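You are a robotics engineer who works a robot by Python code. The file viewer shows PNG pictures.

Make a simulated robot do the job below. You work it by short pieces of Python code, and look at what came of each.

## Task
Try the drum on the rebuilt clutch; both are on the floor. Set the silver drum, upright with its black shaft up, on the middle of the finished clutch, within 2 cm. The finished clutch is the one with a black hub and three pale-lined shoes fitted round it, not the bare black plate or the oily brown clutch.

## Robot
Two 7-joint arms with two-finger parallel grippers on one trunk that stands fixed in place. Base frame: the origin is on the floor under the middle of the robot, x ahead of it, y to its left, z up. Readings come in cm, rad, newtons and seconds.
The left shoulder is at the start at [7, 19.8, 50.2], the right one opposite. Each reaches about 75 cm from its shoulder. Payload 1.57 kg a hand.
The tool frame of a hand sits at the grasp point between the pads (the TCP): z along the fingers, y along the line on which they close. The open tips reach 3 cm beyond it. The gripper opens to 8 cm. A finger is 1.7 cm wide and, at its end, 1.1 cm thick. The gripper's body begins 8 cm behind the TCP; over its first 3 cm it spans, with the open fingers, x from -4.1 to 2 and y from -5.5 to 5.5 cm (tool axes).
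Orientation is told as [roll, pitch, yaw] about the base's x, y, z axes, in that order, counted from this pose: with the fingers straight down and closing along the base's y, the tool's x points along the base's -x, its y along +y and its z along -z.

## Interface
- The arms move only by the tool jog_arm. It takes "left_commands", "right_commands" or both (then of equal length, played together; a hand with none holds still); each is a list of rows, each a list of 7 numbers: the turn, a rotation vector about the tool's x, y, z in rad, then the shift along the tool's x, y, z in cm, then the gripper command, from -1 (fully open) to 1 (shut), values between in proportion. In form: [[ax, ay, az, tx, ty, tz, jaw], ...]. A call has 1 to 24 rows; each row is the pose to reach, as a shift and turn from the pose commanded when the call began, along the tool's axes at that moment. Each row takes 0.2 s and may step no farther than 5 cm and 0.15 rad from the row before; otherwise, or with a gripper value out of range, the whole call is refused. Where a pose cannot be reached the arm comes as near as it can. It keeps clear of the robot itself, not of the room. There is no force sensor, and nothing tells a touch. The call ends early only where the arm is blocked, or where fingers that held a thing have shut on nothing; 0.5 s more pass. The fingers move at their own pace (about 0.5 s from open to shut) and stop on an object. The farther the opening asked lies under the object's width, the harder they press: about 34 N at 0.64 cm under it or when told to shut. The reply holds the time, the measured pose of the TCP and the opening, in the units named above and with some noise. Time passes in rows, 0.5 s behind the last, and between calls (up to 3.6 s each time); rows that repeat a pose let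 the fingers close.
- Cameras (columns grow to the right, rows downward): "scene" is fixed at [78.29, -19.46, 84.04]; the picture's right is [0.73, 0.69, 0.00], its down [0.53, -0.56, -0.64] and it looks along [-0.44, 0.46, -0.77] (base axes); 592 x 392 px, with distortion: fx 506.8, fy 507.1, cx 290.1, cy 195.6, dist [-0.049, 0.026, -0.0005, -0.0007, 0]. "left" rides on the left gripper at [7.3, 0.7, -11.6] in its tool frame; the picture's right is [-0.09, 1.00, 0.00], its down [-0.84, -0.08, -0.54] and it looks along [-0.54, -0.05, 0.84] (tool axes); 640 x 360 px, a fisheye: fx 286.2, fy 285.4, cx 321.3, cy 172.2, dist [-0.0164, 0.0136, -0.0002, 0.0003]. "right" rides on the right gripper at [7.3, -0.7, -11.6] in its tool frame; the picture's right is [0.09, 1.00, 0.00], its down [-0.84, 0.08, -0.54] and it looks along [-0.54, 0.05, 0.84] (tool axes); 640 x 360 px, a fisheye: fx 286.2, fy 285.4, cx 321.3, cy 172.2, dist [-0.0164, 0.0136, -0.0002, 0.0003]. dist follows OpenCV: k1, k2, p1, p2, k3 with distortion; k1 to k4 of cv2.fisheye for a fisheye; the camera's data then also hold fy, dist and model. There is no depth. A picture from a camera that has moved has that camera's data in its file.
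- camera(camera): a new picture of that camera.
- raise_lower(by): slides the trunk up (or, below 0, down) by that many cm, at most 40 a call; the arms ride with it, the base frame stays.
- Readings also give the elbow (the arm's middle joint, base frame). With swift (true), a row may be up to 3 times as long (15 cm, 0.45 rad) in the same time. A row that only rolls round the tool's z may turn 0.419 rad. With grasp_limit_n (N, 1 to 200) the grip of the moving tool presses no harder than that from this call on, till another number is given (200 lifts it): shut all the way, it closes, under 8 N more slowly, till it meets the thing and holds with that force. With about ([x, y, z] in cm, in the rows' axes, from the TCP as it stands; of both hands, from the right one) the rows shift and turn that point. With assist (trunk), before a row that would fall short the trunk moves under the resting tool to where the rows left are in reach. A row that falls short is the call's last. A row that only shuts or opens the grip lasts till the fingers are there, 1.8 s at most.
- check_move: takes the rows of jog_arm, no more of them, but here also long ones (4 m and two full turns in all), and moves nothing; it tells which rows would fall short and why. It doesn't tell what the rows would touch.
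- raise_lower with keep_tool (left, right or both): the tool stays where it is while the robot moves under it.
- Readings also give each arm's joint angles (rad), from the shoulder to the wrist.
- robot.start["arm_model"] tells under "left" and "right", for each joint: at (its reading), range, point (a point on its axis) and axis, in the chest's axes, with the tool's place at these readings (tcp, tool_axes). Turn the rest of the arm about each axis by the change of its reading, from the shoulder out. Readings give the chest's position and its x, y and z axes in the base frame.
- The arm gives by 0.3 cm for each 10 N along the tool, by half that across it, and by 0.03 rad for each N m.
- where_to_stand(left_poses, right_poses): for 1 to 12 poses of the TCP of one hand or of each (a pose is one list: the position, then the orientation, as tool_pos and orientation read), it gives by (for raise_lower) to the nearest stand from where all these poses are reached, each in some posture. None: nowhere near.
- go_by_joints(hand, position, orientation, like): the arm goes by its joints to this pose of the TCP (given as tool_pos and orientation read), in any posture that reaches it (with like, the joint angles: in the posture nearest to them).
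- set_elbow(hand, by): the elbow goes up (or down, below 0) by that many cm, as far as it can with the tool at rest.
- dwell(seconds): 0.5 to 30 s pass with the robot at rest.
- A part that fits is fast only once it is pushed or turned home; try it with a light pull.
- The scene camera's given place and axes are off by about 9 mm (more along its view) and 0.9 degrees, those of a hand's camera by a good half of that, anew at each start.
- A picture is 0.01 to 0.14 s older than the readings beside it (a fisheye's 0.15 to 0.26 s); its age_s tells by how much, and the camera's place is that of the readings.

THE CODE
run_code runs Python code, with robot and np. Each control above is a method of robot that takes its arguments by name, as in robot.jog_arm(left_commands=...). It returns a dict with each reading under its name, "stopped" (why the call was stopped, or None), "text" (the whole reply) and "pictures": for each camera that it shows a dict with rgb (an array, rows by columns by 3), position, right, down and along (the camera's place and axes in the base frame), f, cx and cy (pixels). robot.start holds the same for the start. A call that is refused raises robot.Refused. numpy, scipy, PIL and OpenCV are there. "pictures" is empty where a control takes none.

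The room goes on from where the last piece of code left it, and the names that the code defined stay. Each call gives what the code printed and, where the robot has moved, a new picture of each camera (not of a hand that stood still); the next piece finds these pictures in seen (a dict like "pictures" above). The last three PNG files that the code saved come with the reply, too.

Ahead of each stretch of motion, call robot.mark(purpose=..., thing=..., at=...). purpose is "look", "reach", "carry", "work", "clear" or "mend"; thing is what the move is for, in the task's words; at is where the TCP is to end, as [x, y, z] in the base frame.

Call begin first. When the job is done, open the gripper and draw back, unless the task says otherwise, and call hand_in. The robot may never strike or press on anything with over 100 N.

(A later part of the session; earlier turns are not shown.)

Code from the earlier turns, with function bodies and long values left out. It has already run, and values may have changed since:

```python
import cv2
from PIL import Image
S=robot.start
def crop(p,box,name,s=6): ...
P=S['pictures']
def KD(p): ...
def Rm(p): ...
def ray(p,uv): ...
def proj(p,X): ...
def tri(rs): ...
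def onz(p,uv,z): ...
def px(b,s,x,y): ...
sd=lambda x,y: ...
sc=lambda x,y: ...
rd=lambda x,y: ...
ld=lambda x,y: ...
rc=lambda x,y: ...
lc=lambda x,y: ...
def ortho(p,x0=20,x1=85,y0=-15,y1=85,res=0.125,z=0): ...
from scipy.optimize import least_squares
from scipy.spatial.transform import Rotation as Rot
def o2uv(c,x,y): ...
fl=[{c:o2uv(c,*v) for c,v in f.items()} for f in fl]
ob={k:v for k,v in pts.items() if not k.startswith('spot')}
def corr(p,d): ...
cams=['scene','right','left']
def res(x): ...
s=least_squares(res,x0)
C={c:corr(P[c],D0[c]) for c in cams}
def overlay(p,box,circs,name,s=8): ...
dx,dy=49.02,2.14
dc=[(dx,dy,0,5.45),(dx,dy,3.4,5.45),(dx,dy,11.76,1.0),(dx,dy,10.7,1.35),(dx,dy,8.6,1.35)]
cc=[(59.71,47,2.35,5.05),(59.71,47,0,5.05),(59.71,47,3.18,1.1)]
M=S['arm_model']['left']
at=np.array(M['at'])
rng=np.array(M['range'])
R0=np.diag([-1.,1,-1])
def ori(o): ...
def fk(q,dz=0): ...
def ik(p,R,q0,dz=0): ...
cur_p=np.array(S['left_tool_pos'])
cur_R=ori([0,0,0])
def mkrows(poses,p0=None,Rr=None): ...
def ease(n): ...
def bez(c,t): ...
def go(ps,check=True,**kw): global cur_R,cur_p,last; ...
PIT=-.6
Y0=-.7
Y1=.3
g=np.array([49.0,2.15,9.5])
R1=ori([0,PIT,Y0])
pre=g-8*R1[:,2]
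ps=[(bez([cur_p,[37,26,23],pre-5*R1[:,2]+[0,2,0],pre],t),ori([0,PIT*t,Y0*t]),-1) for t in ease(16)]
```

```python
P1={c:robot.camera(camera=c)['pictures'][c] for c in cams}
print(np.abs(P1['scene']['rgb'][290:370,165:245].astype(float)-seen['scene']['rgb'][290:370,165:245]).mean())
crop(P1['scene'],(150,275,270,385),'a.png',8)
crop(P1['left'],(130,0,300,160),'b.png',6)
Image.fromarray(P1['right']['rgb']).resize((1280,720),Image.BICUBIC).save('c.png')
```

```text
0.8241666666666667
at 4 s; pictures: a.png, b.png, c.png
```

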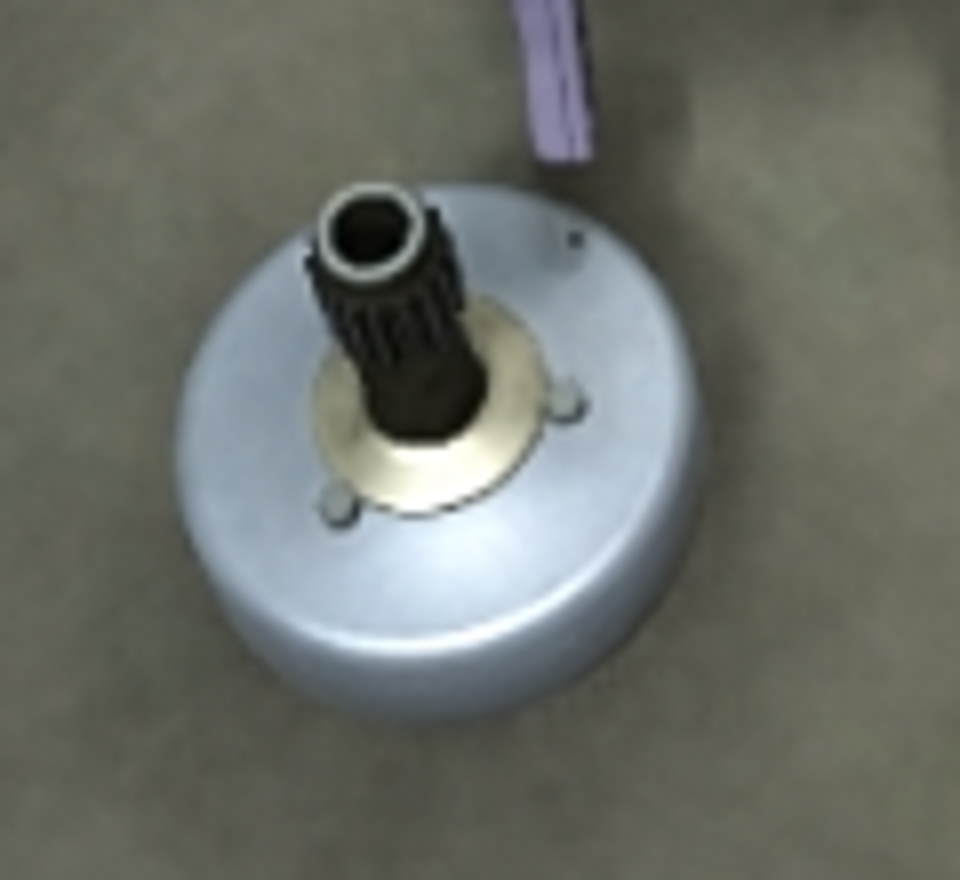

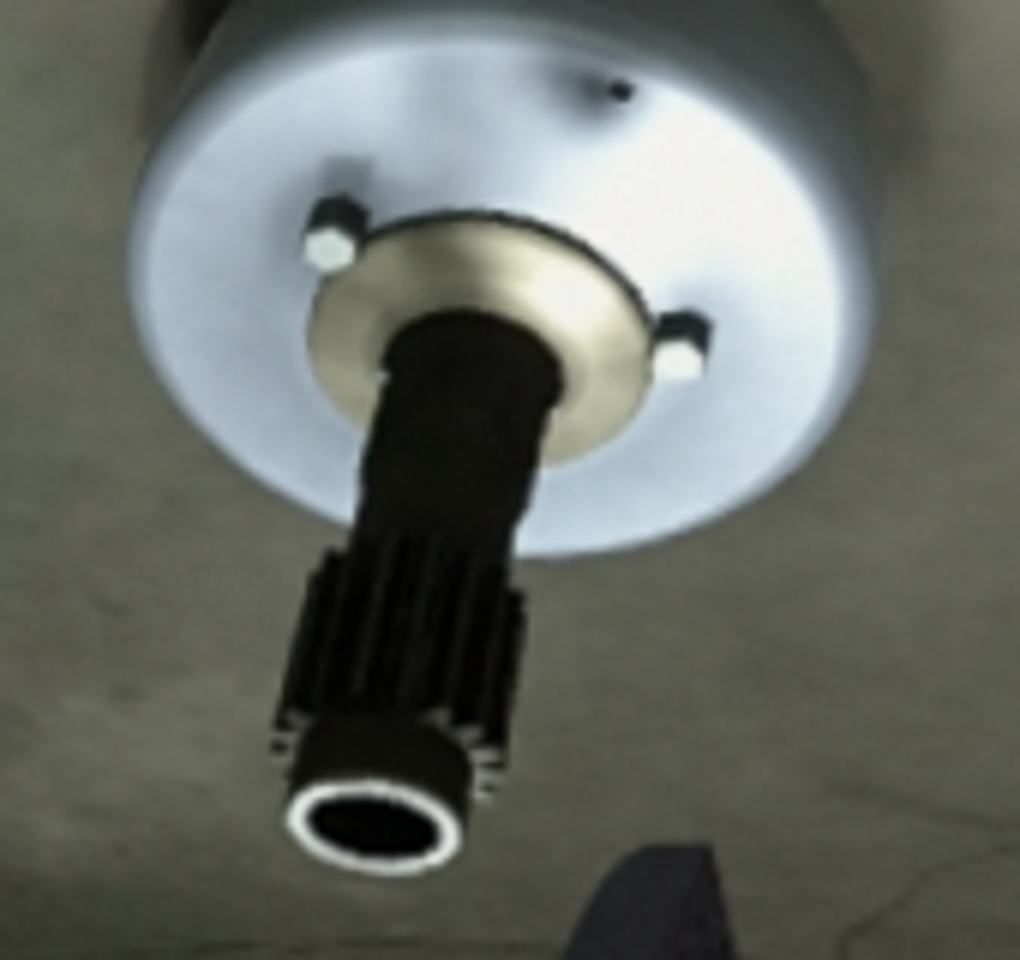

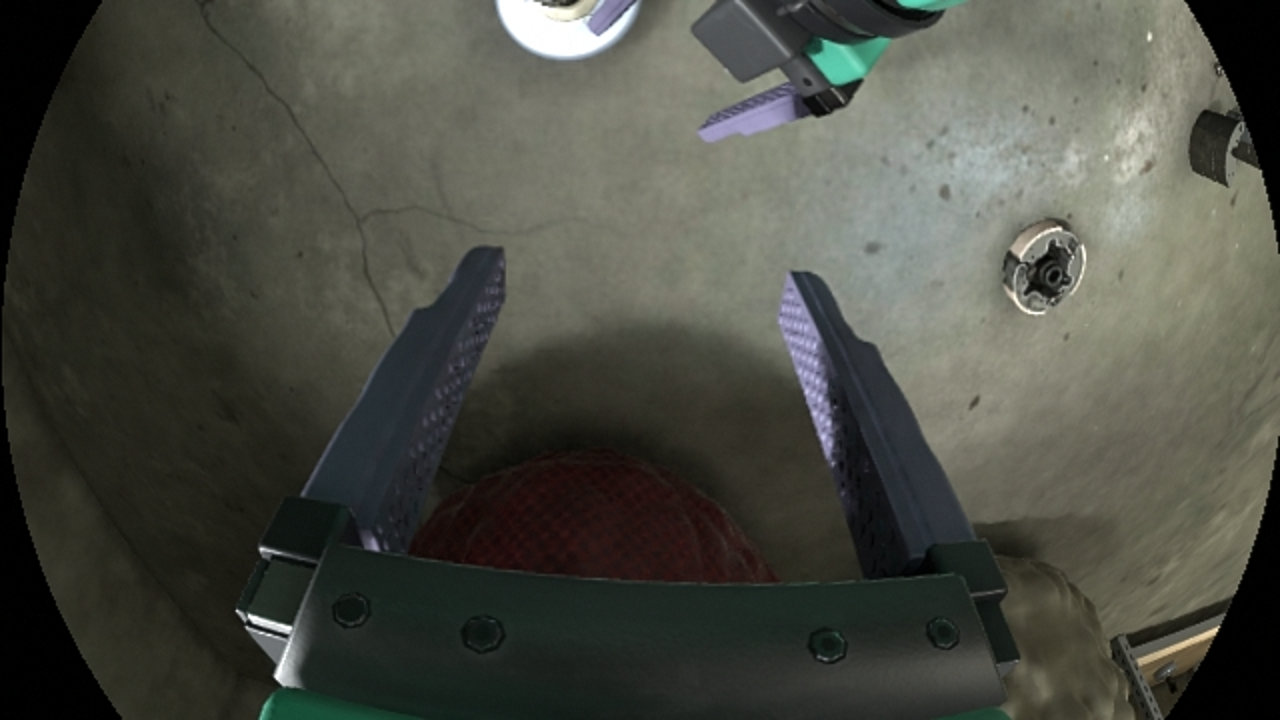

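```python
s1=lambda x,y:px((150,275),8,x,y); l1=lambda x,y:px((130,0),6,x,y)
ob1={'shaft':dict(scene=s1(372,231),left=l1(374,827)),'dot':dict(scene=s1(576,239),left=l1(620,91)),
'bolt1':dict(scene=s1(564,396),left=l1(679,360)),'bolt3':dict(left=l1(329,250)),'bolt2':dict(scene=s1(338,503))}
keys=list(ob)
def res2(x):
    r=[res(x[:-3])];X=x[18+2*len(fl):-3].reshape(-1,3)
    Cc={c:corr(P1[c],x[6*i:6*i+6]) for i,c in enumerate(cams)}
    for k,f in ob1.items():
        Y=Rot.from_euler('z',x[-1]).apply(X[keys.index(k)]-X[0])+X[0]+[x[-3],x[-2],0]
        for c,uv in f.items(): r.append((proj(Cc[c],Y)[0]-uv)/(.5 if c=='scene' else 1.2))
    return np.concatenate(r)
s2=least_squares(res2,np.r_[s.x,-7,-5,0]);print(s2.cost,s2.x[-3:]);print(s2.x[:18].reshape(3,6).round(4))
X=s2.x[18+2*len(fl):-3].reshape(-1,3)
for k,a in zip(ob,X):print(k,a.round(2))
top=X[0]+[*s2.x[-3:-1],0];print('new top',top)
D1={c:s2.x[6*i:6*i+6] for i,c in enumerate(cams)};C1={c:corr(P1[c],D1[c]) for c in cams}
dx,dy,zt=top
dc=[(dx,dy,0,5.5),(dx,dy,3.4,5.5),(dx,dy,zt,1.0),(dx,dy,10.7,1.35),(dx,dy,8.3,1.35)]
overlay(C1['left'],(130,0,300,160),dc,'a.png',6)
# finger tips as a check
def tips(r,h='left'):
    p=np.array(r[h+'_tool_pos']);R=ori(r[h+'_orientation']);w=r[h+'_grip_width']/2
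    return [p+R@[a,sg*w,3] for sg in(-1,1) for a in(-.5,.5)]
tp=[(*t,0.01) for t in tips(last)]
Image.fromarray(np.hstack([overlay(C1['scene'],(200,240,300,320),tp,None,7),overlay(C1['right'],(280,0,380,80),tp,None,7)])).save('b.png')
overlay(C1['left'],(210,100,430,200),tp,'c.png',6);
```

```text
12.865199144970246 [-7.53087025e+00 -5.16275655e+00  4.93752682e-03]
[[ 0.0257  0.1522  0.071  -0.0054 -0.0073  0.0123]
 [ 0.0169 -0.0945  0.1889 -0.0046 -0.0077  0.0036]
 [ 0.1405 -0.2215 -0.6041 -0.0017  0.0031 -0.0011]]
shaft [48.81  2.17 11.76]
dot [48.11  6.94  3.64]
bolt1 [51.04  4.06  4.43]
bolt2 [49.32 -0.7   4.3 ]
bolt3 [45.98  3.19  4.43]
hub [59.58 47.09  3.17]
c1 [54.57 46.59  2.38]
c2 [58.6  42.22  2.36]
c3 [62.55 43.04  2.34]
c4 [64.34 48.85  2.26]
c5 [61.56 51.67  2.34]
new top [41.27849508 -2.99675732 11.75940334]
at 4 s; pictures: a.png, b.png, c.png
```

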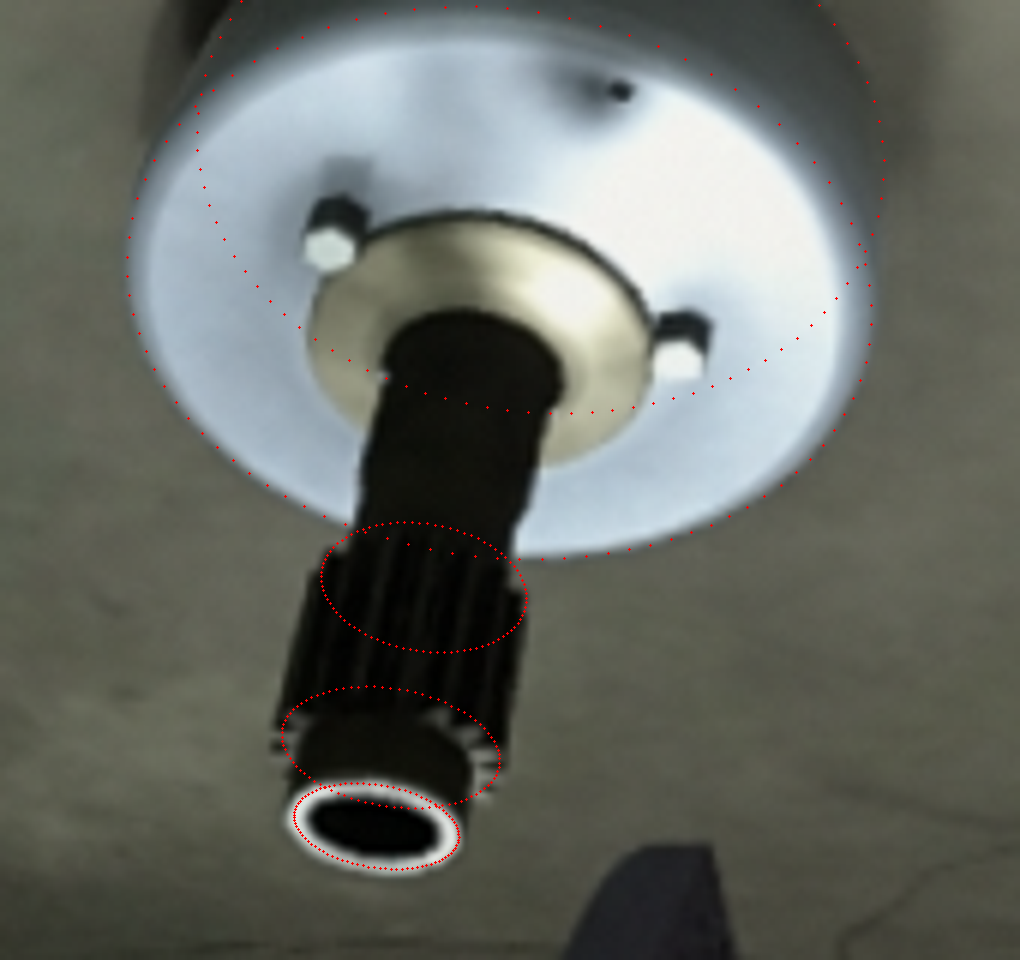

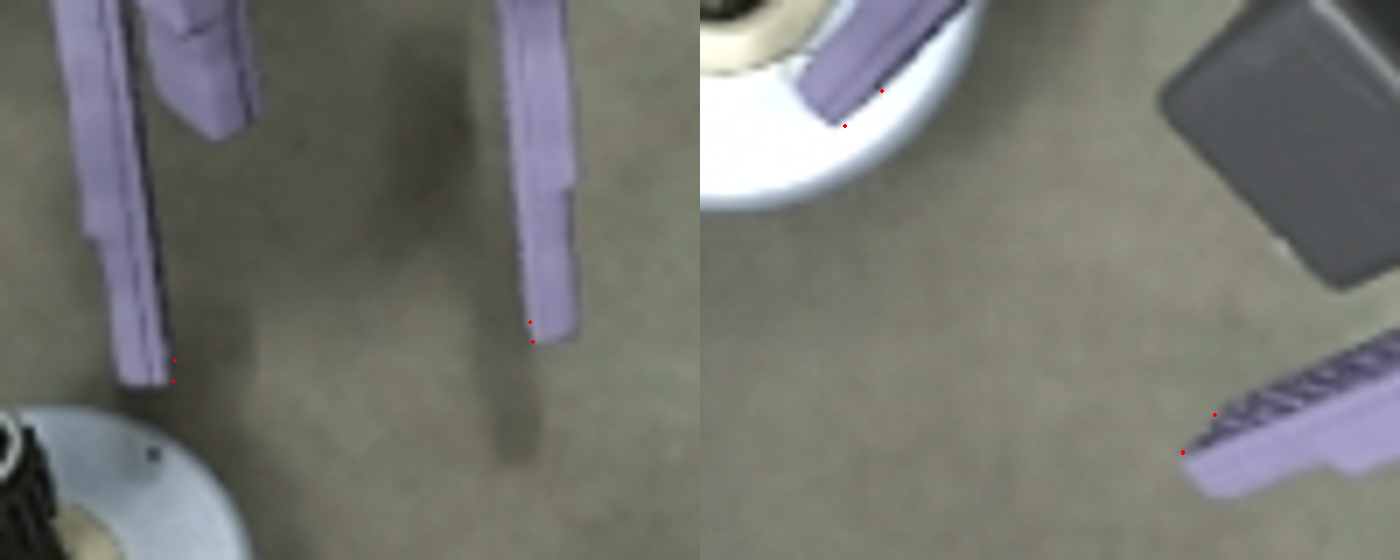

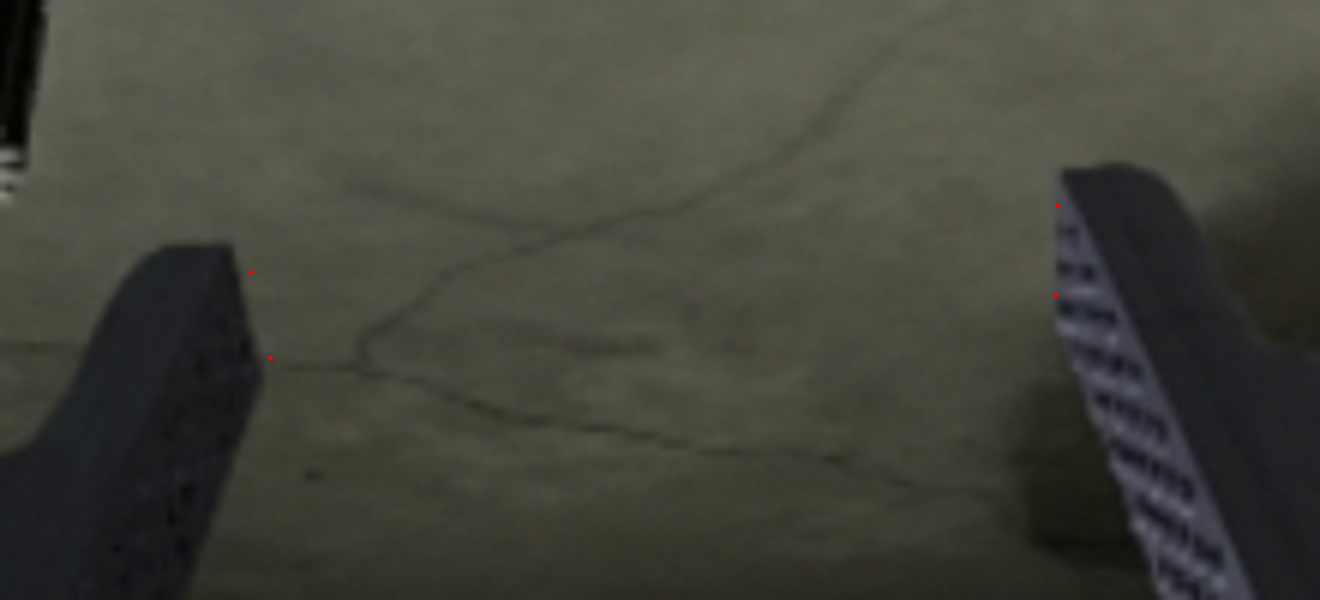

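```python
g=np.array([41.3,-3.0,9.5]);hub=np.array([59.58,47.09,3.17])
def appr(y,pit=PIT):
    R=ori([0,pit,y]);z=R[:,2];ps=[]
    for t in ease(12):
        u=min(1,t/.75);u=u*u*(3-2*u)
        ps.append((bez([cur_p,g-10*z,g-9*z,g],t),ori([0,PIT+(pit-PIT)*u,Y0+(y-Y0)*u]),-1))
    return ps
def clear(ps,c=g):
    m=9
    for (p,R,_),(p2,R2,_) in zip(ps,ps[1:]):
      for w in (0,.25,.5,.75):
        F=np.array([[a,b,cc] for a in(-.85,0,.85) for b in(-5.3,-4.6,-4,4,4.6,5.3) for cc in np.arange(-6,3.1,.5)])
        W=(F@R.T+p)*(1-w)+(F@R2.T+p2)*w
        d=np.hypot(np.maximum(0,np.hypot(W[:,0]-c[0],W[:,1]-c[1])-1.45),np.maximum(0,W[:,2]-11.8));m=min(m,d.min())
    return m
for y in [-.7,-.9,-1.0,-1.1,-1.2,-1.3]:
    ps=appr(y);R=ps[-1][1];R2=ori([0,PIT,Y1])
    print(y,round(clear(ps),2),robot.check_move(left_commands=mkrows(ps+[(g+[0,0,6],R,1),([*hub[:2],15.5],R2,1),([*hub[:2],9.5],R2,1)]))['text'])
```

```text
-0.7 1.93 every row is in reach
-0.9 2.02 every row is in reach
-1.0 2.07 every row is in reach
-1.1 2.11 every row is in reach
-1.2 2.14 every row is in reach
-1.3 2.17 every row is in reach
at 4 s; pictures: scene
```

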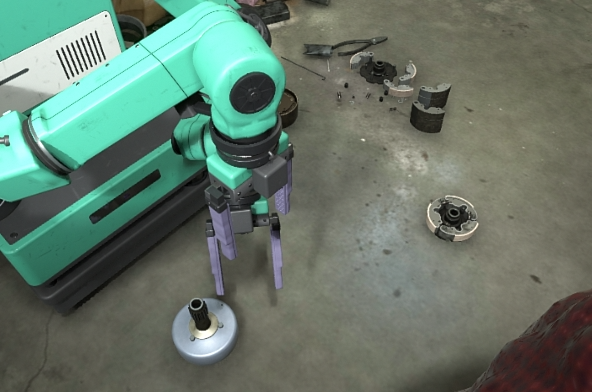

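```python
YG=-.9
robot.mark(purpose='reach',thing='silver drum (its black shaft)',at=g.tolist())
go(appr(YG));
```

```text
t: 7.1
left_tool_pos: [41.23, -3.08, 9.63]
left_orientation: [-0.006, -0.599, -0.9]
left_grip_width: 8.0
left_joint angles: [0.553, 0.586, -1.4, 1.89, 0.368, -0.892, 0.508]
left_elbow: [19.06, 31.4, 31.36]
right_tool_pos: [50.38, 3.77, 36.5]
right_orientation: [-0.002, 0.003, 0.001]
right_grip_width: 8.0
right_joint angles: [1.45, 0.021, -1.15, 1.26, 1.314, -1.927, 1.168]
right_elbow: [32.01, -17.82, 48.27]
left joints allow a turn about the tool's z of: [4.712, 0.0]
trunk travel left (down, up): [-7.6, 86.4]
chest position: [0.08, 0.04, 50.28]
chest axes: [[1.0, 0.0, -0.0028], [0.0, 1.0, -0.0005], [0.0028, 0.0005, 1.0]]
at 7 s; pictures: scene, left
```

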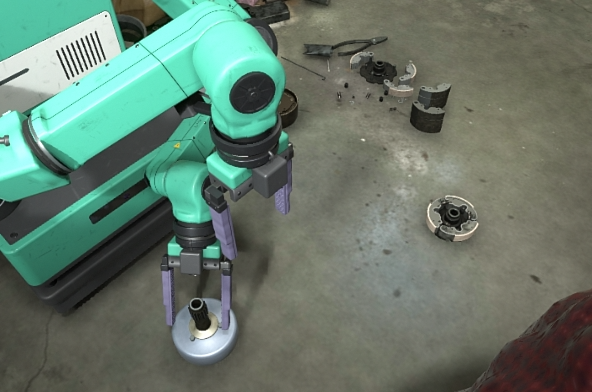

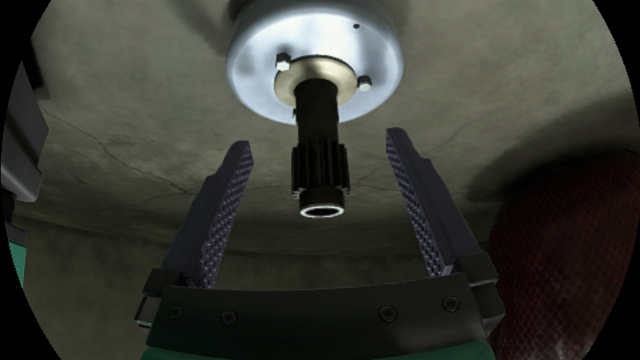

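```python
P2=dict(seen);r2=last
go([(g,R:=ori([0,PIT,YG]),1)],check=False)
P3={c:robot.camera(camera=c)['pictures'][c] for c in cams};r3=last
Image.fromarray(np.hstack([overlay(corr(p['left'],D1['left']),(215,0,415,230),dc,None,4) for p in (P2,P3)])).save('a.png')
```

```text
t: 7.9
left_tool_pos: [41.13, -2.94, 9.64]
left_orientation: [-0.002, -0.599, -0.902]
left_grip_width: 2.83
left_joint angles: [0.555, 0.588, -1.401, 1.892, 0.367, -0.894, 0.508]
left_elbow: [19.15, 31.34, 31.44]
right_tool_pos: [50.39, 3.77, 36.49]
right_orientation: [-0.002, 0.003, 0.001]
right_grip_width: 8.0
right_joint angles: [1.45, 0.021, -1.15, 1.26, 1.314, -1.927, 1.168]
right_elbow: [32.01, -17.82, 48.27]
left joints allow a turn about the tool's z of: [4.712, 0.0]
trunk travel left (down, up): [-7.6, 86.4]
chest position: [0.08, 0.05, 50.29]
chest axes: [[1.0, 0.0001, -0.0028], [-0.0001, 1.0, -0.0005], [0.0028, 0.0005, 1.0]]
at 8 s; pictures: scene, left, a.png
```

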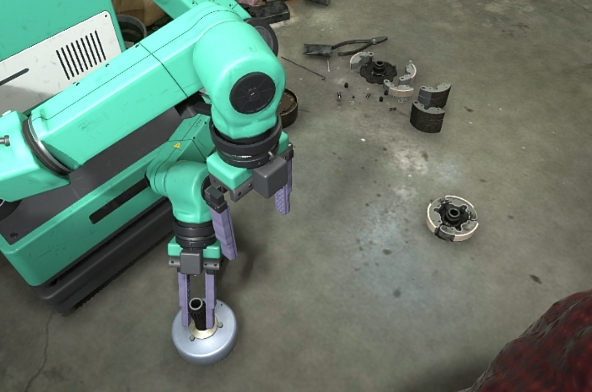

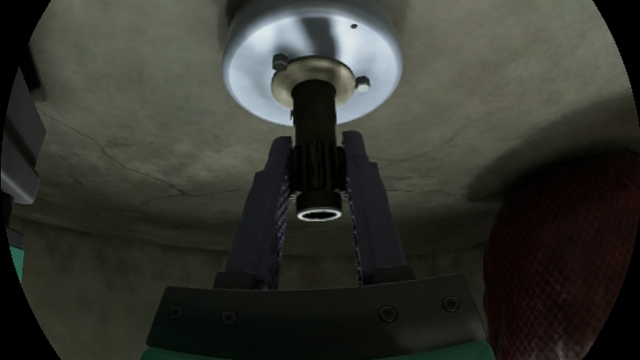

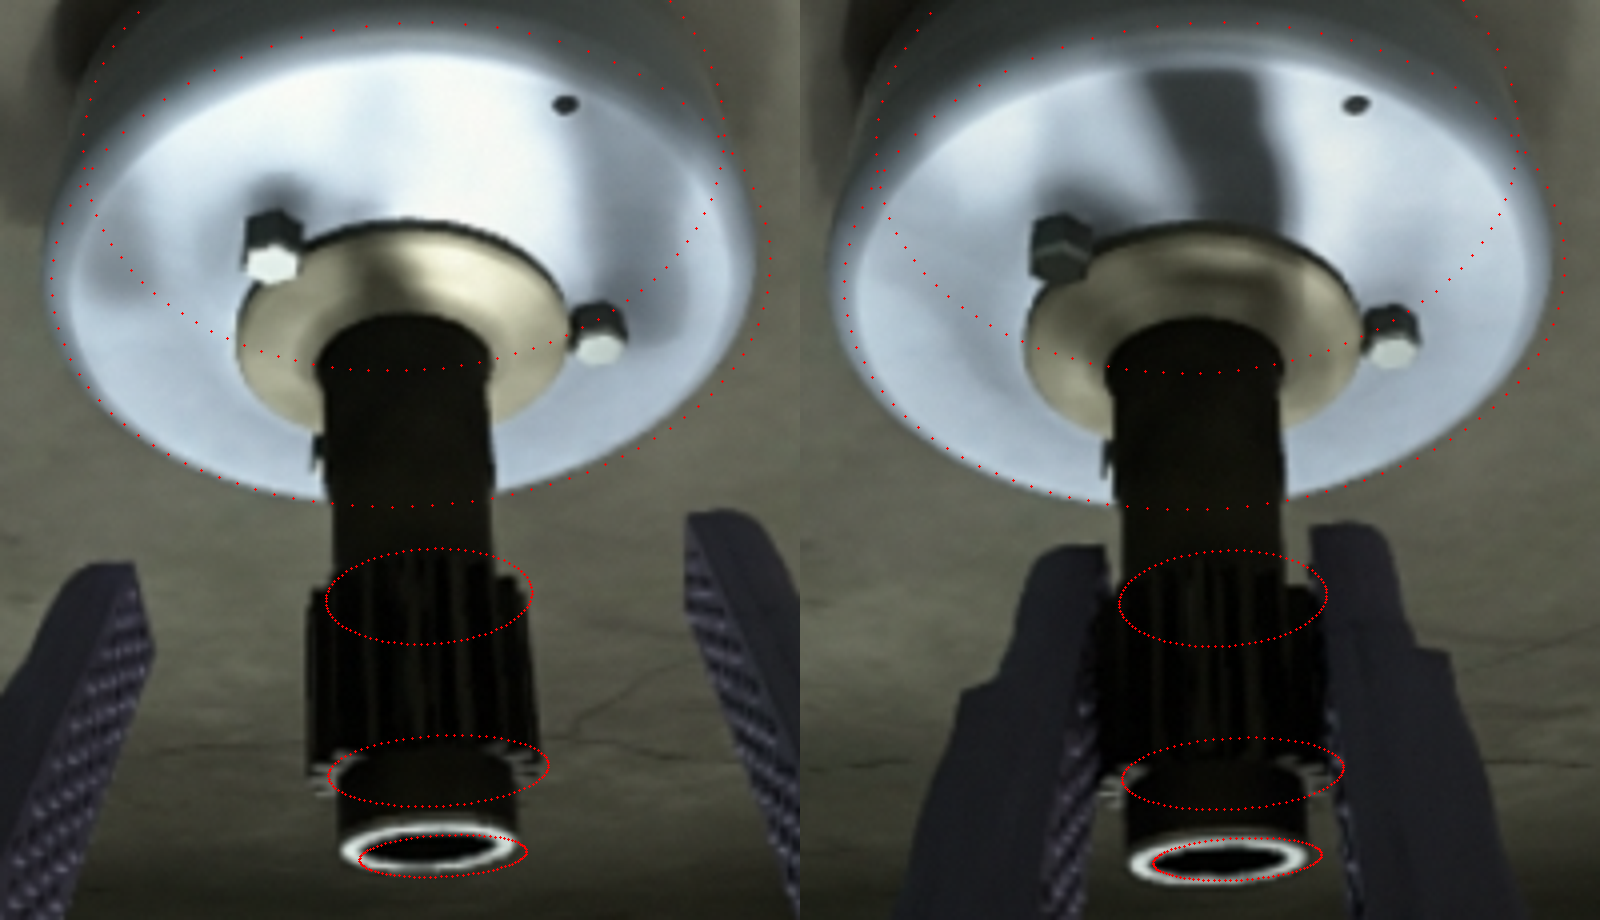

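```python
over=np.array([hub[0],hub[1],14.2]);ps=[]
for t in ease(24):
    u=np.clip((t-.08)/.87,0,1);u=u*u*(3-2*u)
    ps.append((bez([g,g+[0,0,10],(g+over)/2+[0,0,6],over+[0,0,5],over],t),ori([0,PIT,YG+(Y1-YG)*u]),1))
print(max(np.linalg.norm(a[0]-b[0]) for a,b in zip(ps,ps[1:])),max(Rot.from_matrix(a[1].T@b[1]).magnitude() for a,b in zip(ps,ps[1:])))
if max(np.linalg.norm(a[0]-b[0]) for a,b in zip(ps,ps[1:]))>4.5:
    # even the pace out along the arc
    T=np.linspace(0,1,400);B=np.array([bez([g,g+[0,0,10],(g+over)/2+[0,0,6],over+[0,0,5],over],t) for t in T])
    L=np.r_[0,np.cumsum(np.linalg.norm(np.diff(B,axis=0),axis=1))];ps=[]
    for e in ease(24):
        p=np.array([np.interp(e*L[-1],L,B[:,i]) for i in range(3)]);u=(p[1]-g[1])/(over[1]-g[1])
        ps.append((p,ori([0,PIT,YG+(Y1-YG)*u]),1))
    print(max(np.linalg.norm(a[0]-b[0]) for a,b in zip(ps,ps[1:])))
robot.mark(purpose='carry',thing='silver drum onto the finished clutch',at=[hub[0],hub[1],12.7])
go(ps);
```

```text
5.1946340993987965 0.13455198641386706
3.755689804656499
t: 13.8
left_tool_pos: [59.42, 47.1, 14.36]
left_orientation: [-0.001, -0.6, 0.306]
left_grip_width: 2.82
left_joint angles: [0.757, 0.932, -0.983, 1.126, 0.866, -0.752, 0.593]
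left_elbow: [19.73, 38.28, 39.02]
right_tool_pos: [50.41, 3.81, 36.45]
right_orientation: [-0.004, 0.004, 0.001]
right_grip_width: 8.0
right_joint angles: [1.45, 0.023, -1.148, 1.265, 1.314, -1.927, 1.169]
right_elbow: [31.84, -18.03, 48.22]
left joints allow a turn about the tool's z of: [3.84, -3.491]
trunk travel left (down, up): [-7.6, 86.4]
chest position: [0.24, 0.11, 50.19]
chest axes: [[1.0, 0.0, -0.0043], [0.0, 1.0, -0.0025], [0.0043, 0.0025, 1.0]]
at 14 s; pictures: scene, left
```

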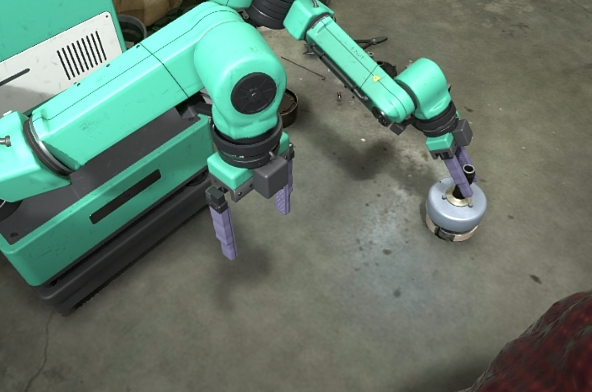

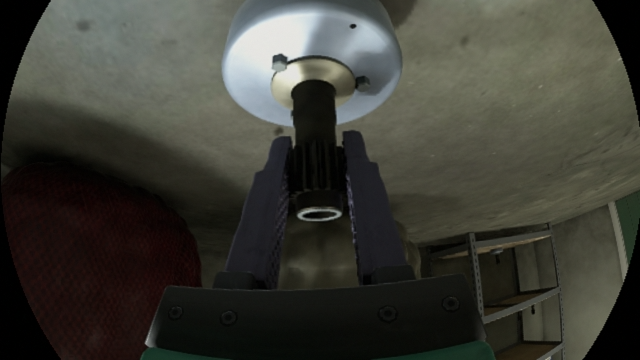

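```python
def look(): 
    Q={c:robot.camera(camera=c)['pictures'][c] for c in cams};return {c:corr(Q[c],D1[c]) for c in cams}
C4=look();r4=last
def both(Cn,zb,name,xy=None,draw=True):
    x,y=hub[:2] if xy is None else xy
    k=[(x,y,zb,5.5),(x,y,zb+3.4,5.5),(x,y,zb+11.76,1.0),(*hub[:2],2.35,5.1)] if draw else []
    Image.fromarray(np.hstack([overlay(Cn['scene'],(415,155,500,250),k,None,9),overlay(Cn['right'],(490,95,575,190),k,None,9)])).save(name)
both(C4,4.7,'a.png');both(C4,4.7,'b.png',draw=False)
```

```text
at 14 s; pictures: a.png, b.png
```

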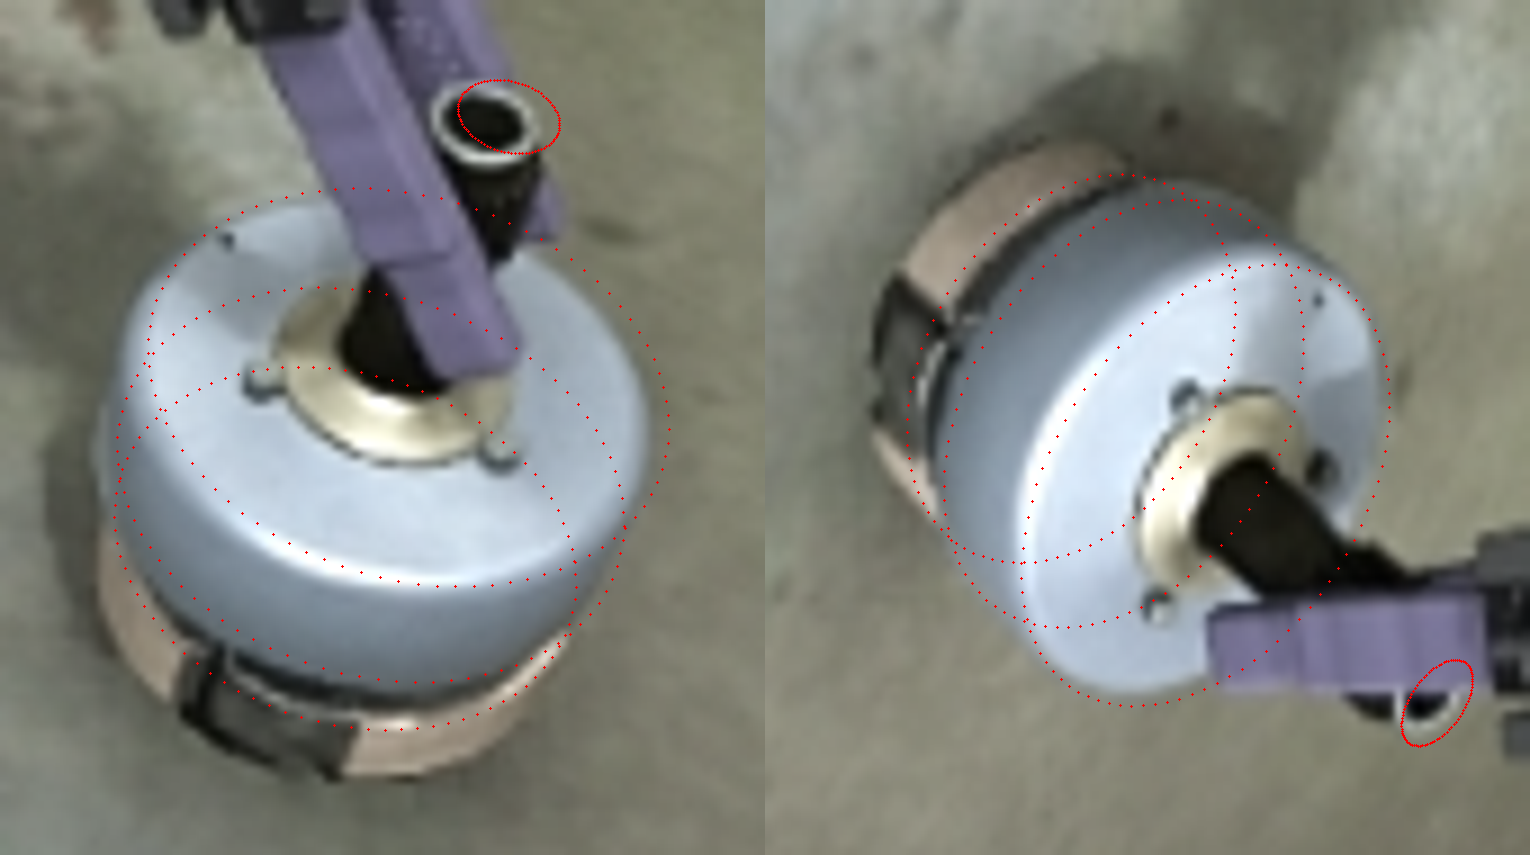

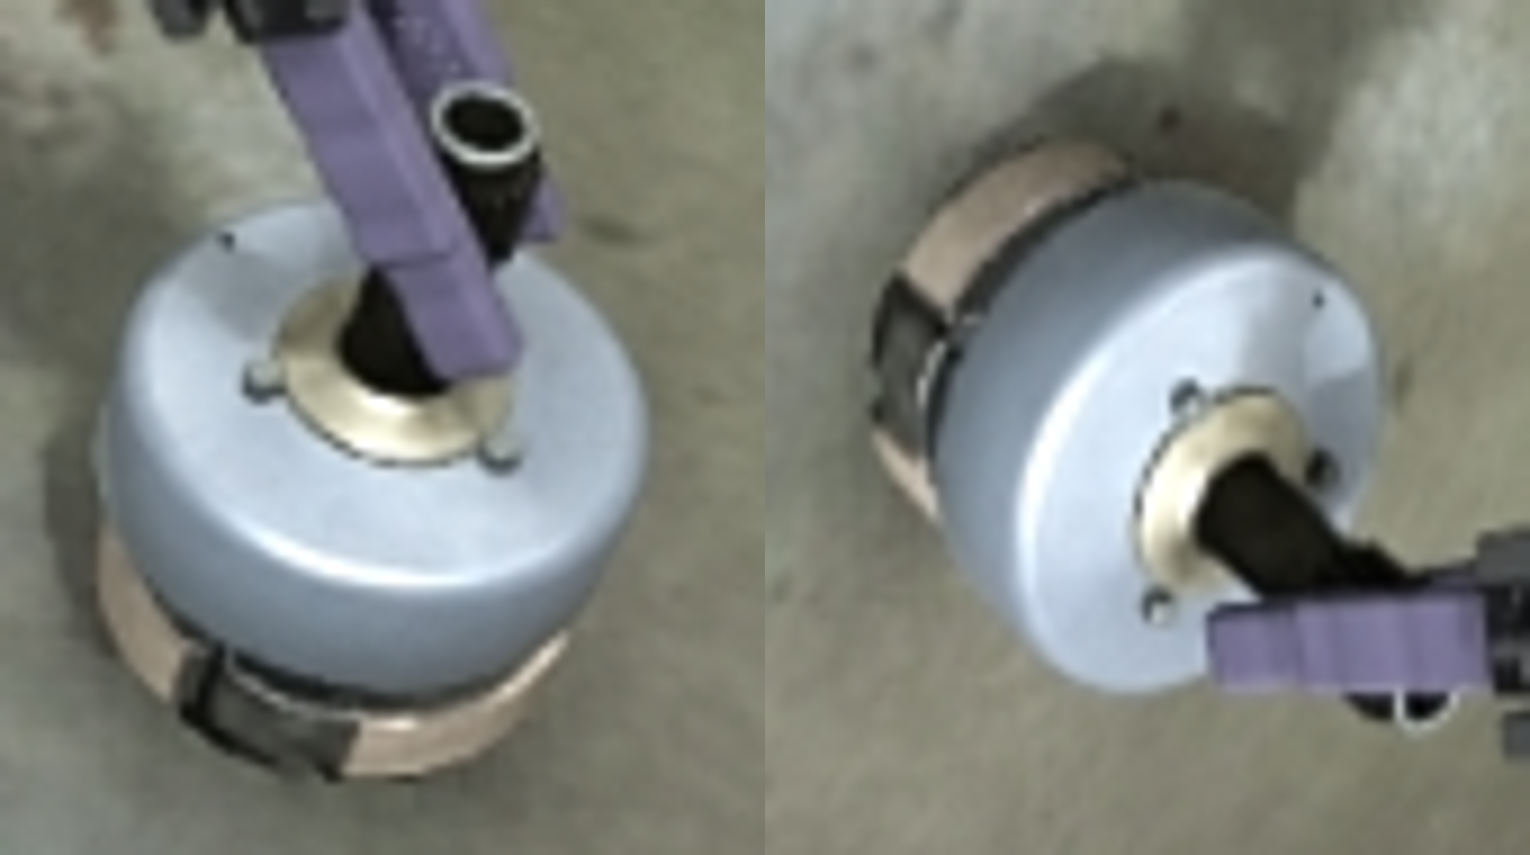

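```python
C0={c:corr(P[c],D1[c]) for c in cams}
def rereg(pn):
    uv0=np.array([f['right'] for f in fl]+[(181,109),(196,163),(103,3)],np.float32)[:-1]
    g0=cv2.cvtColor(P['right']['rgb'],cv2.COLOR_RGB2GRAY);g1=cv2.cvtColor(pn['rgb'],cv2.COLOR_RGB2GRAY)
    hp=lambda a:np.clip(128+3*(a.astype(float)-cv2.GaussianBlur(a.astype(float),(0,0),3)),0,255).astype(np.uint8)
    uv1,st,_=cv2.calcOpticalFlowPyrLK(hp(g0),hp(g1),uv0,None,winSize=(13,13),maxLevel=1)
    W=np.array([onz(C0['right'],tuple(u),0) for u in uv0])
    f=lambda d:np.r_[((proj(corr(pn,d),W)-uv1)/.2).ravel(),d[:3]/.1,d[3:]/.003]
    q=least_squares(f,np.zeros(6),loss='soft_l1');print('rereg',q.x.round(4),q.cost);return corr(pn,q.x)
C4['right']=rereg(C4['right'])
s4=lambda x,y:px((415,155),9,x,y); q4=lambda x,y:px((490,95),9,x-765,y)
o4={'shaft':dict(scene=s4(484,123),right=q4(1420,691)),'dot':dict(scene=s4(227,240),right=q4(1318,300)),
'bolt3':dict(scene=s4(263,376),right=q4(1188,402)),'bolt2':dict(scene=s4(500,447),right=q4(1160,612))}
mod={k:X[keys.index(k)]-[X[0][0],X[0][1],0] for k in ['shaft','dot','bolt1','bolt2','bolt3']}
def fitdrum(Cn,o,z0):
    def f(x):
        R=Rot.from_euler('zyx',x[3:]).as_matrix()
        return np.concatenate([(proj(Cn[c],R@mod[k]+x[:3])[0]-uv)/.4 for k,v in o.items() for c,uv in v.items()])
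    q=least_squares(f,[59.5,47,z0,1.2,0,0]);print('drum base',q.x.round(3),q.cost,'offset',(q.x[:2]-hub[:2]).round(2));return q.x
d4=fitdrum(C4,o4,4.7)
both(C4,d4[2],'a.png',d4[:2])
```

```text
rereg [ 0.0835  0.0448  0.0732 -0.0007 -0.0019 -0.0019] 225.04644301445532
drum base [5.9354e+01 4.6676e+01 4.6070e+00 1.2130e+00 1.0000e-03 1.8000e-02] 10.633563897680297 offset [-0.23 -0.41]
at 14 s; pictures: a.png
```

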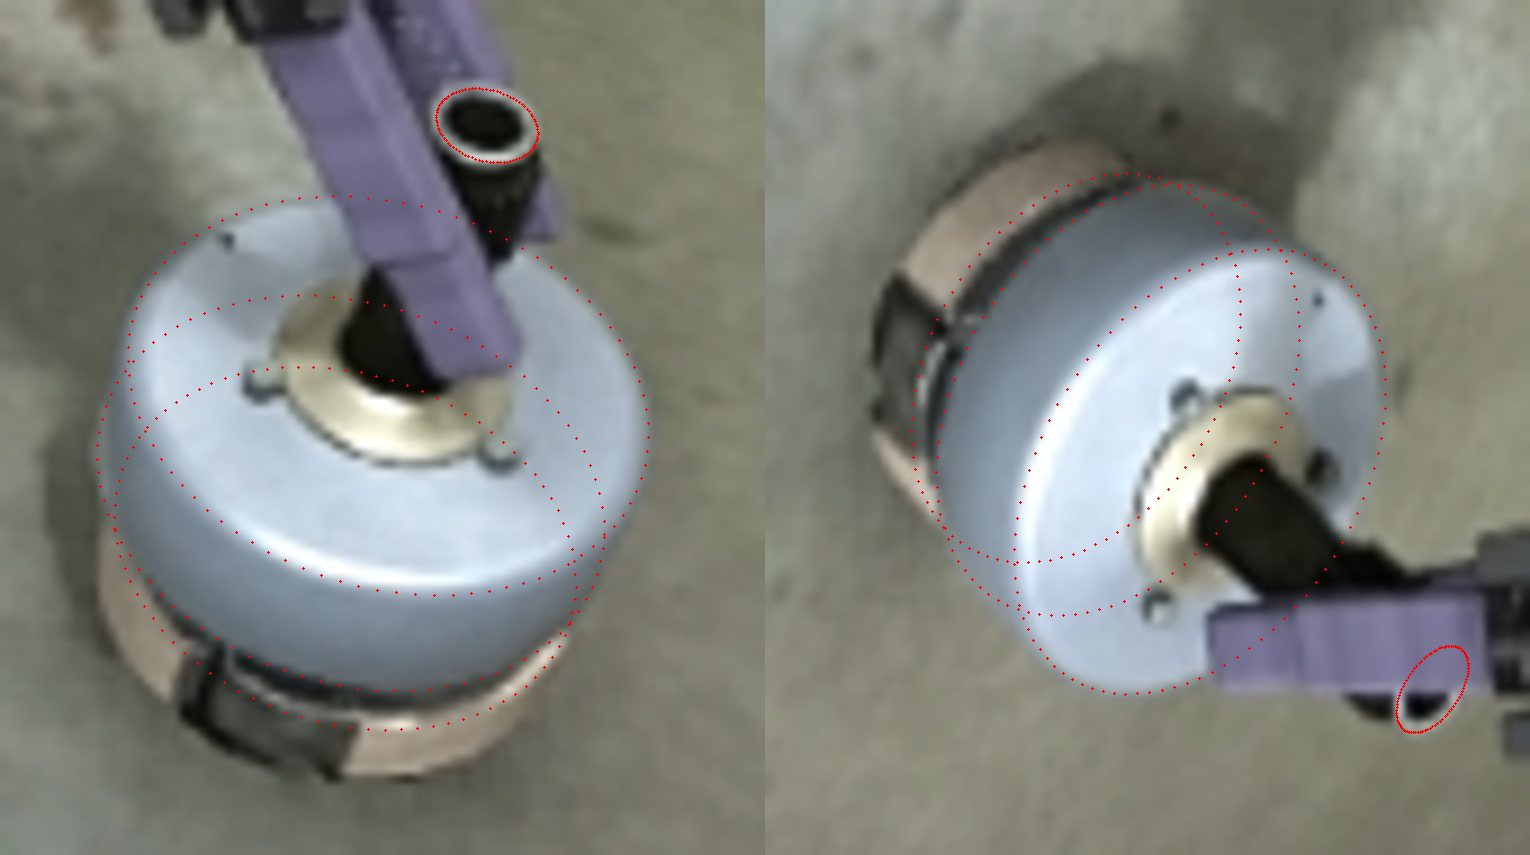

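```python
R2=ori([0,PIT,Y1]);a=cur_p.copy();tgt=a+[.24,.43,-1.85]
robot.mark(purpose='carry',thing='silver drum onto the finished clutch',at=tgt.tolist())
go([(bez([a,a+[.24,.43,-.5],tgt],t),R2,1) for t in ease(5)])
C5=look();r5=last
both(C5,2.8,'a.png');both(C5,2.8,'b.png',draw=False)
```

```text
t: 15.1
left_tool_pos: [59.71, 47.65, 12.61]
left_orientation: [-0.003, -0.597, 0.304]
left_grip_width: 2.82
left_joint angles: [0.773, 0.869, -0.993, 1.007, 0.887, -0.703, 0.534]
left_elbow: [20.56, 37.57, 38.45]
right_tool_pos: [50.41, 3.8, 36.45]
right_orientation: [-0.004, 0.004, 0.001]
right_grip_width: 8.0
right_joint angles: [1.45, 0.023, -1.148, 1.265, 1.314, -1.927, 1.169]
right_elbow: [31.84, -18.03, 48.22]
left joints allow a turn about the tool's z of: [3.84, -3.316]
trunk travel left (down, up): [-7.6, 86.4]
chest position: [0.24, 0.11, 50.19]
chest axes: [[1.0, 0.0, -0.0045], [0.0, 1.0, -0.0025], [0.0045, 0.0025, 1.0]]
at 15 s; pictures: scene, left, a.png, b.png
```

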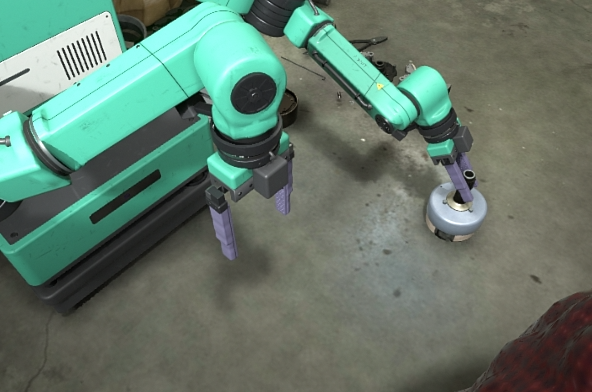

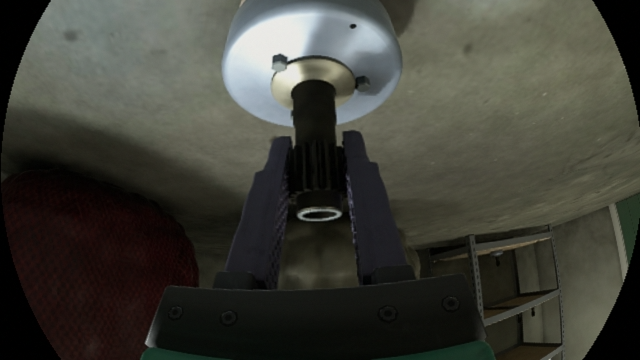

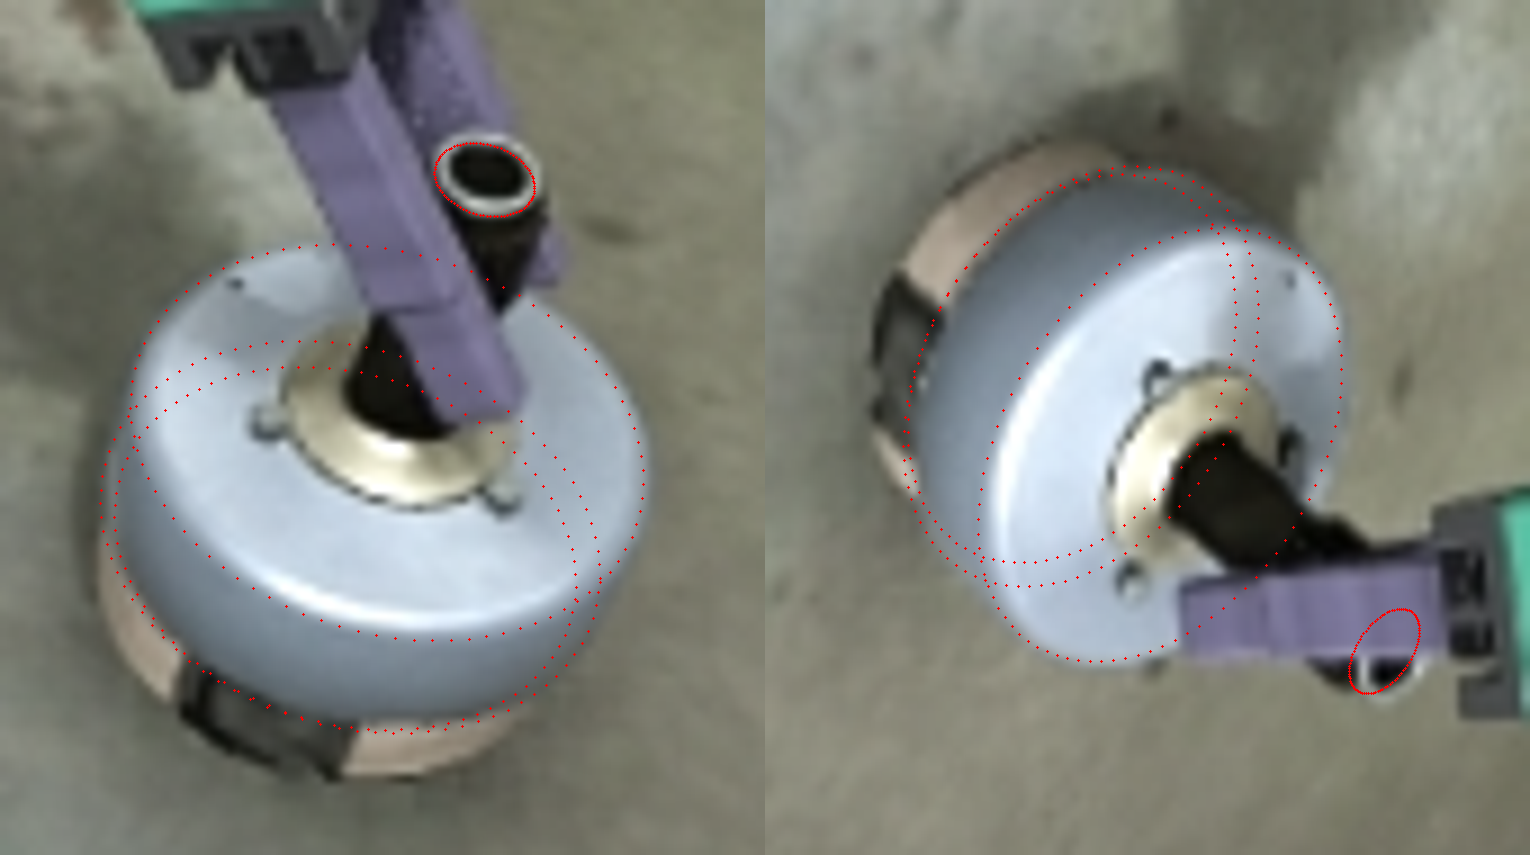

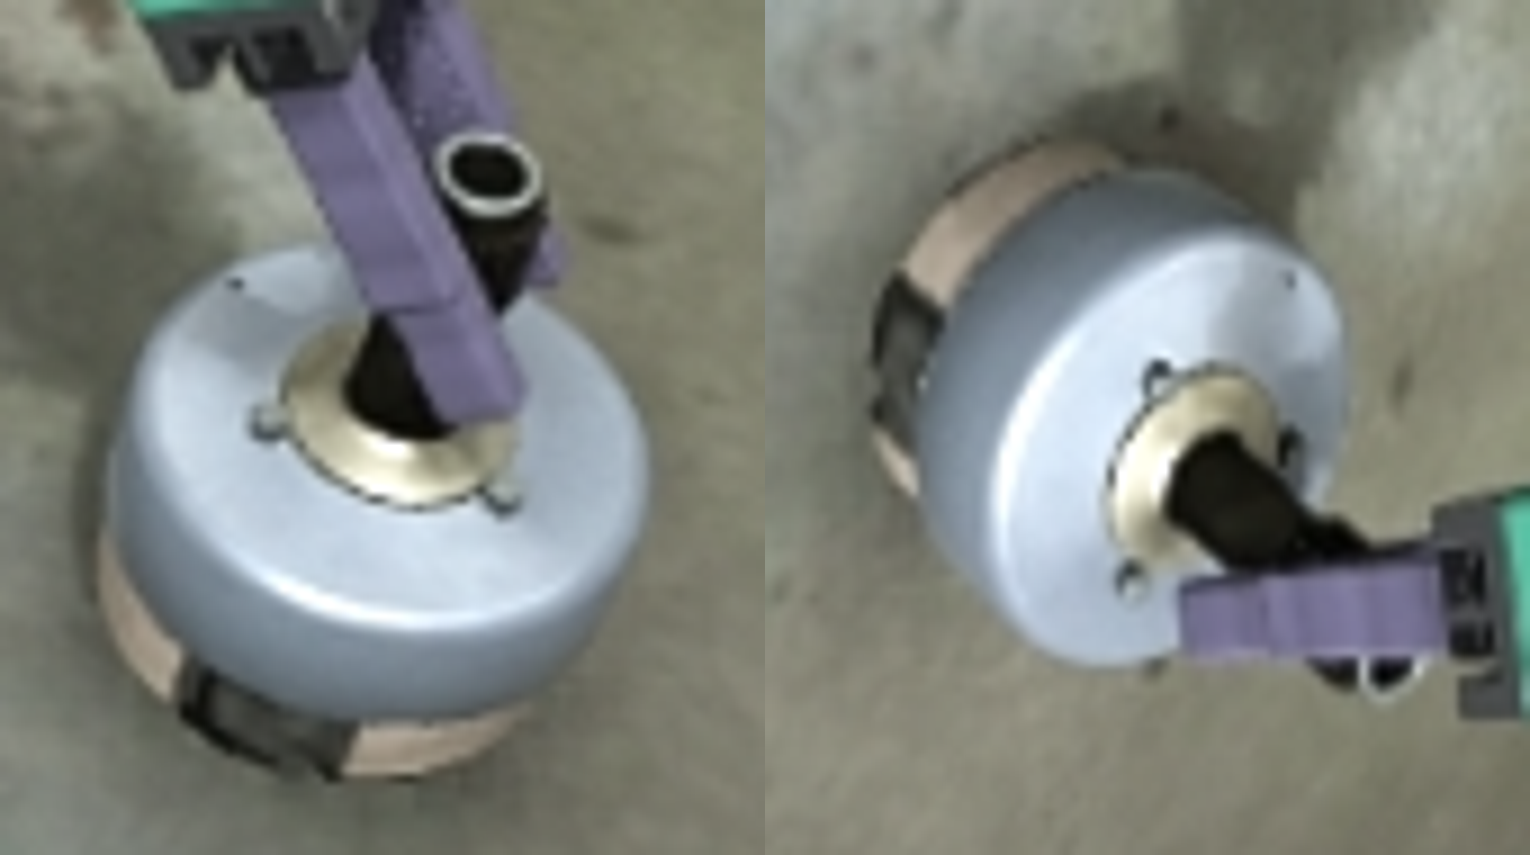

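```python
o5={'shaft':dict(scene=s4(489,173),right=q4(1387,660)),'dot':dict(scene=s4(236,284),right=q4(1289,279)),
'bolt3':dict(scene=s4(269,417),right=q4(1160,383)),'bolt2':dict(scene=s4(504,491),right=q4(1133,587))}
d5=fitdrum(C5,o5,2.9)
def flow(a,b,uv,w=13):
    g0=cv2.cvtColor(a['rgb'],cv2.COLOR_RGB2GRAY);g1=cv2.cvtColor(b['rgb'],cv2.COLOR_RGB2GRAY);uv=np.array(uv,np.float32)
    return (cv2.calcOpticalFlowPyrLK(g0,g1,uv,None,winSize=(w,w),maxLevel=1)[0]-uv).round(2)
LP=[(353,26),(280,62),(363,84),(301,216),(338,213),(289,138),(345,132)]
print(flow(C4['left'],C5['left'],LP).tolist());print(flow(P3['left'],C5['left'],LP).tolist())
for r in (r3,r4,r5):print(fk(np.array(r['left_joint angles']))[0].round(2),r['left_tool_pos'])
print(flow(C4['right'],C5['right'],[(181,109),(436,123),(472,95),(487,201)]).tolist())
```

```text
drum base [5.9598e+01 4.7266e+01 2.9290e+00 1.2070e+00 3.0000e-03 1.3000e-02] 3.319608979463272 offset [0.02 0.18]
[[-0.019999999552965164, 0.019999999552965164], [0.0, 0.07000000029802322], [-0.03999999910593033, -0.019999999552965164], [0.1899999976158142, -0.07000000029802322], [-0.07999999821186066, -0.0], [-0.0, 0.09000000357627869], [0.05999999865889549, 0.12999999523162842]]
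[[-1.590000033378601, 0.20999999344348907], [38.75, -0.5699999928474426], [21.0, 1.7599999904632568], [0.03999999910593033, -0.5600000023841858], [-0.25999999046325684, -0.4399999976158142], [0.05999999865889549, 0.7599999904632568], [0.6600000262260437, 0.3199999928474426]]
[41.1  -2.98  9.82] [41.13, -2.94, 9.64]
[59.23 47.08 14.69] [59.42, 47.1, 14.36]
[59.61 47.59 13.02] [59.71, 47.65, 12.61]
[[0.029999999329447746, -0.029999999329447746], [0.019999999552965164, -0.03999999910593033], [0.009999999776482582, -0.09000000357627869], [0.029999999329447746, -0.05999999865889549]]
at 15 s; pictures: none, as the robot has not moved
```

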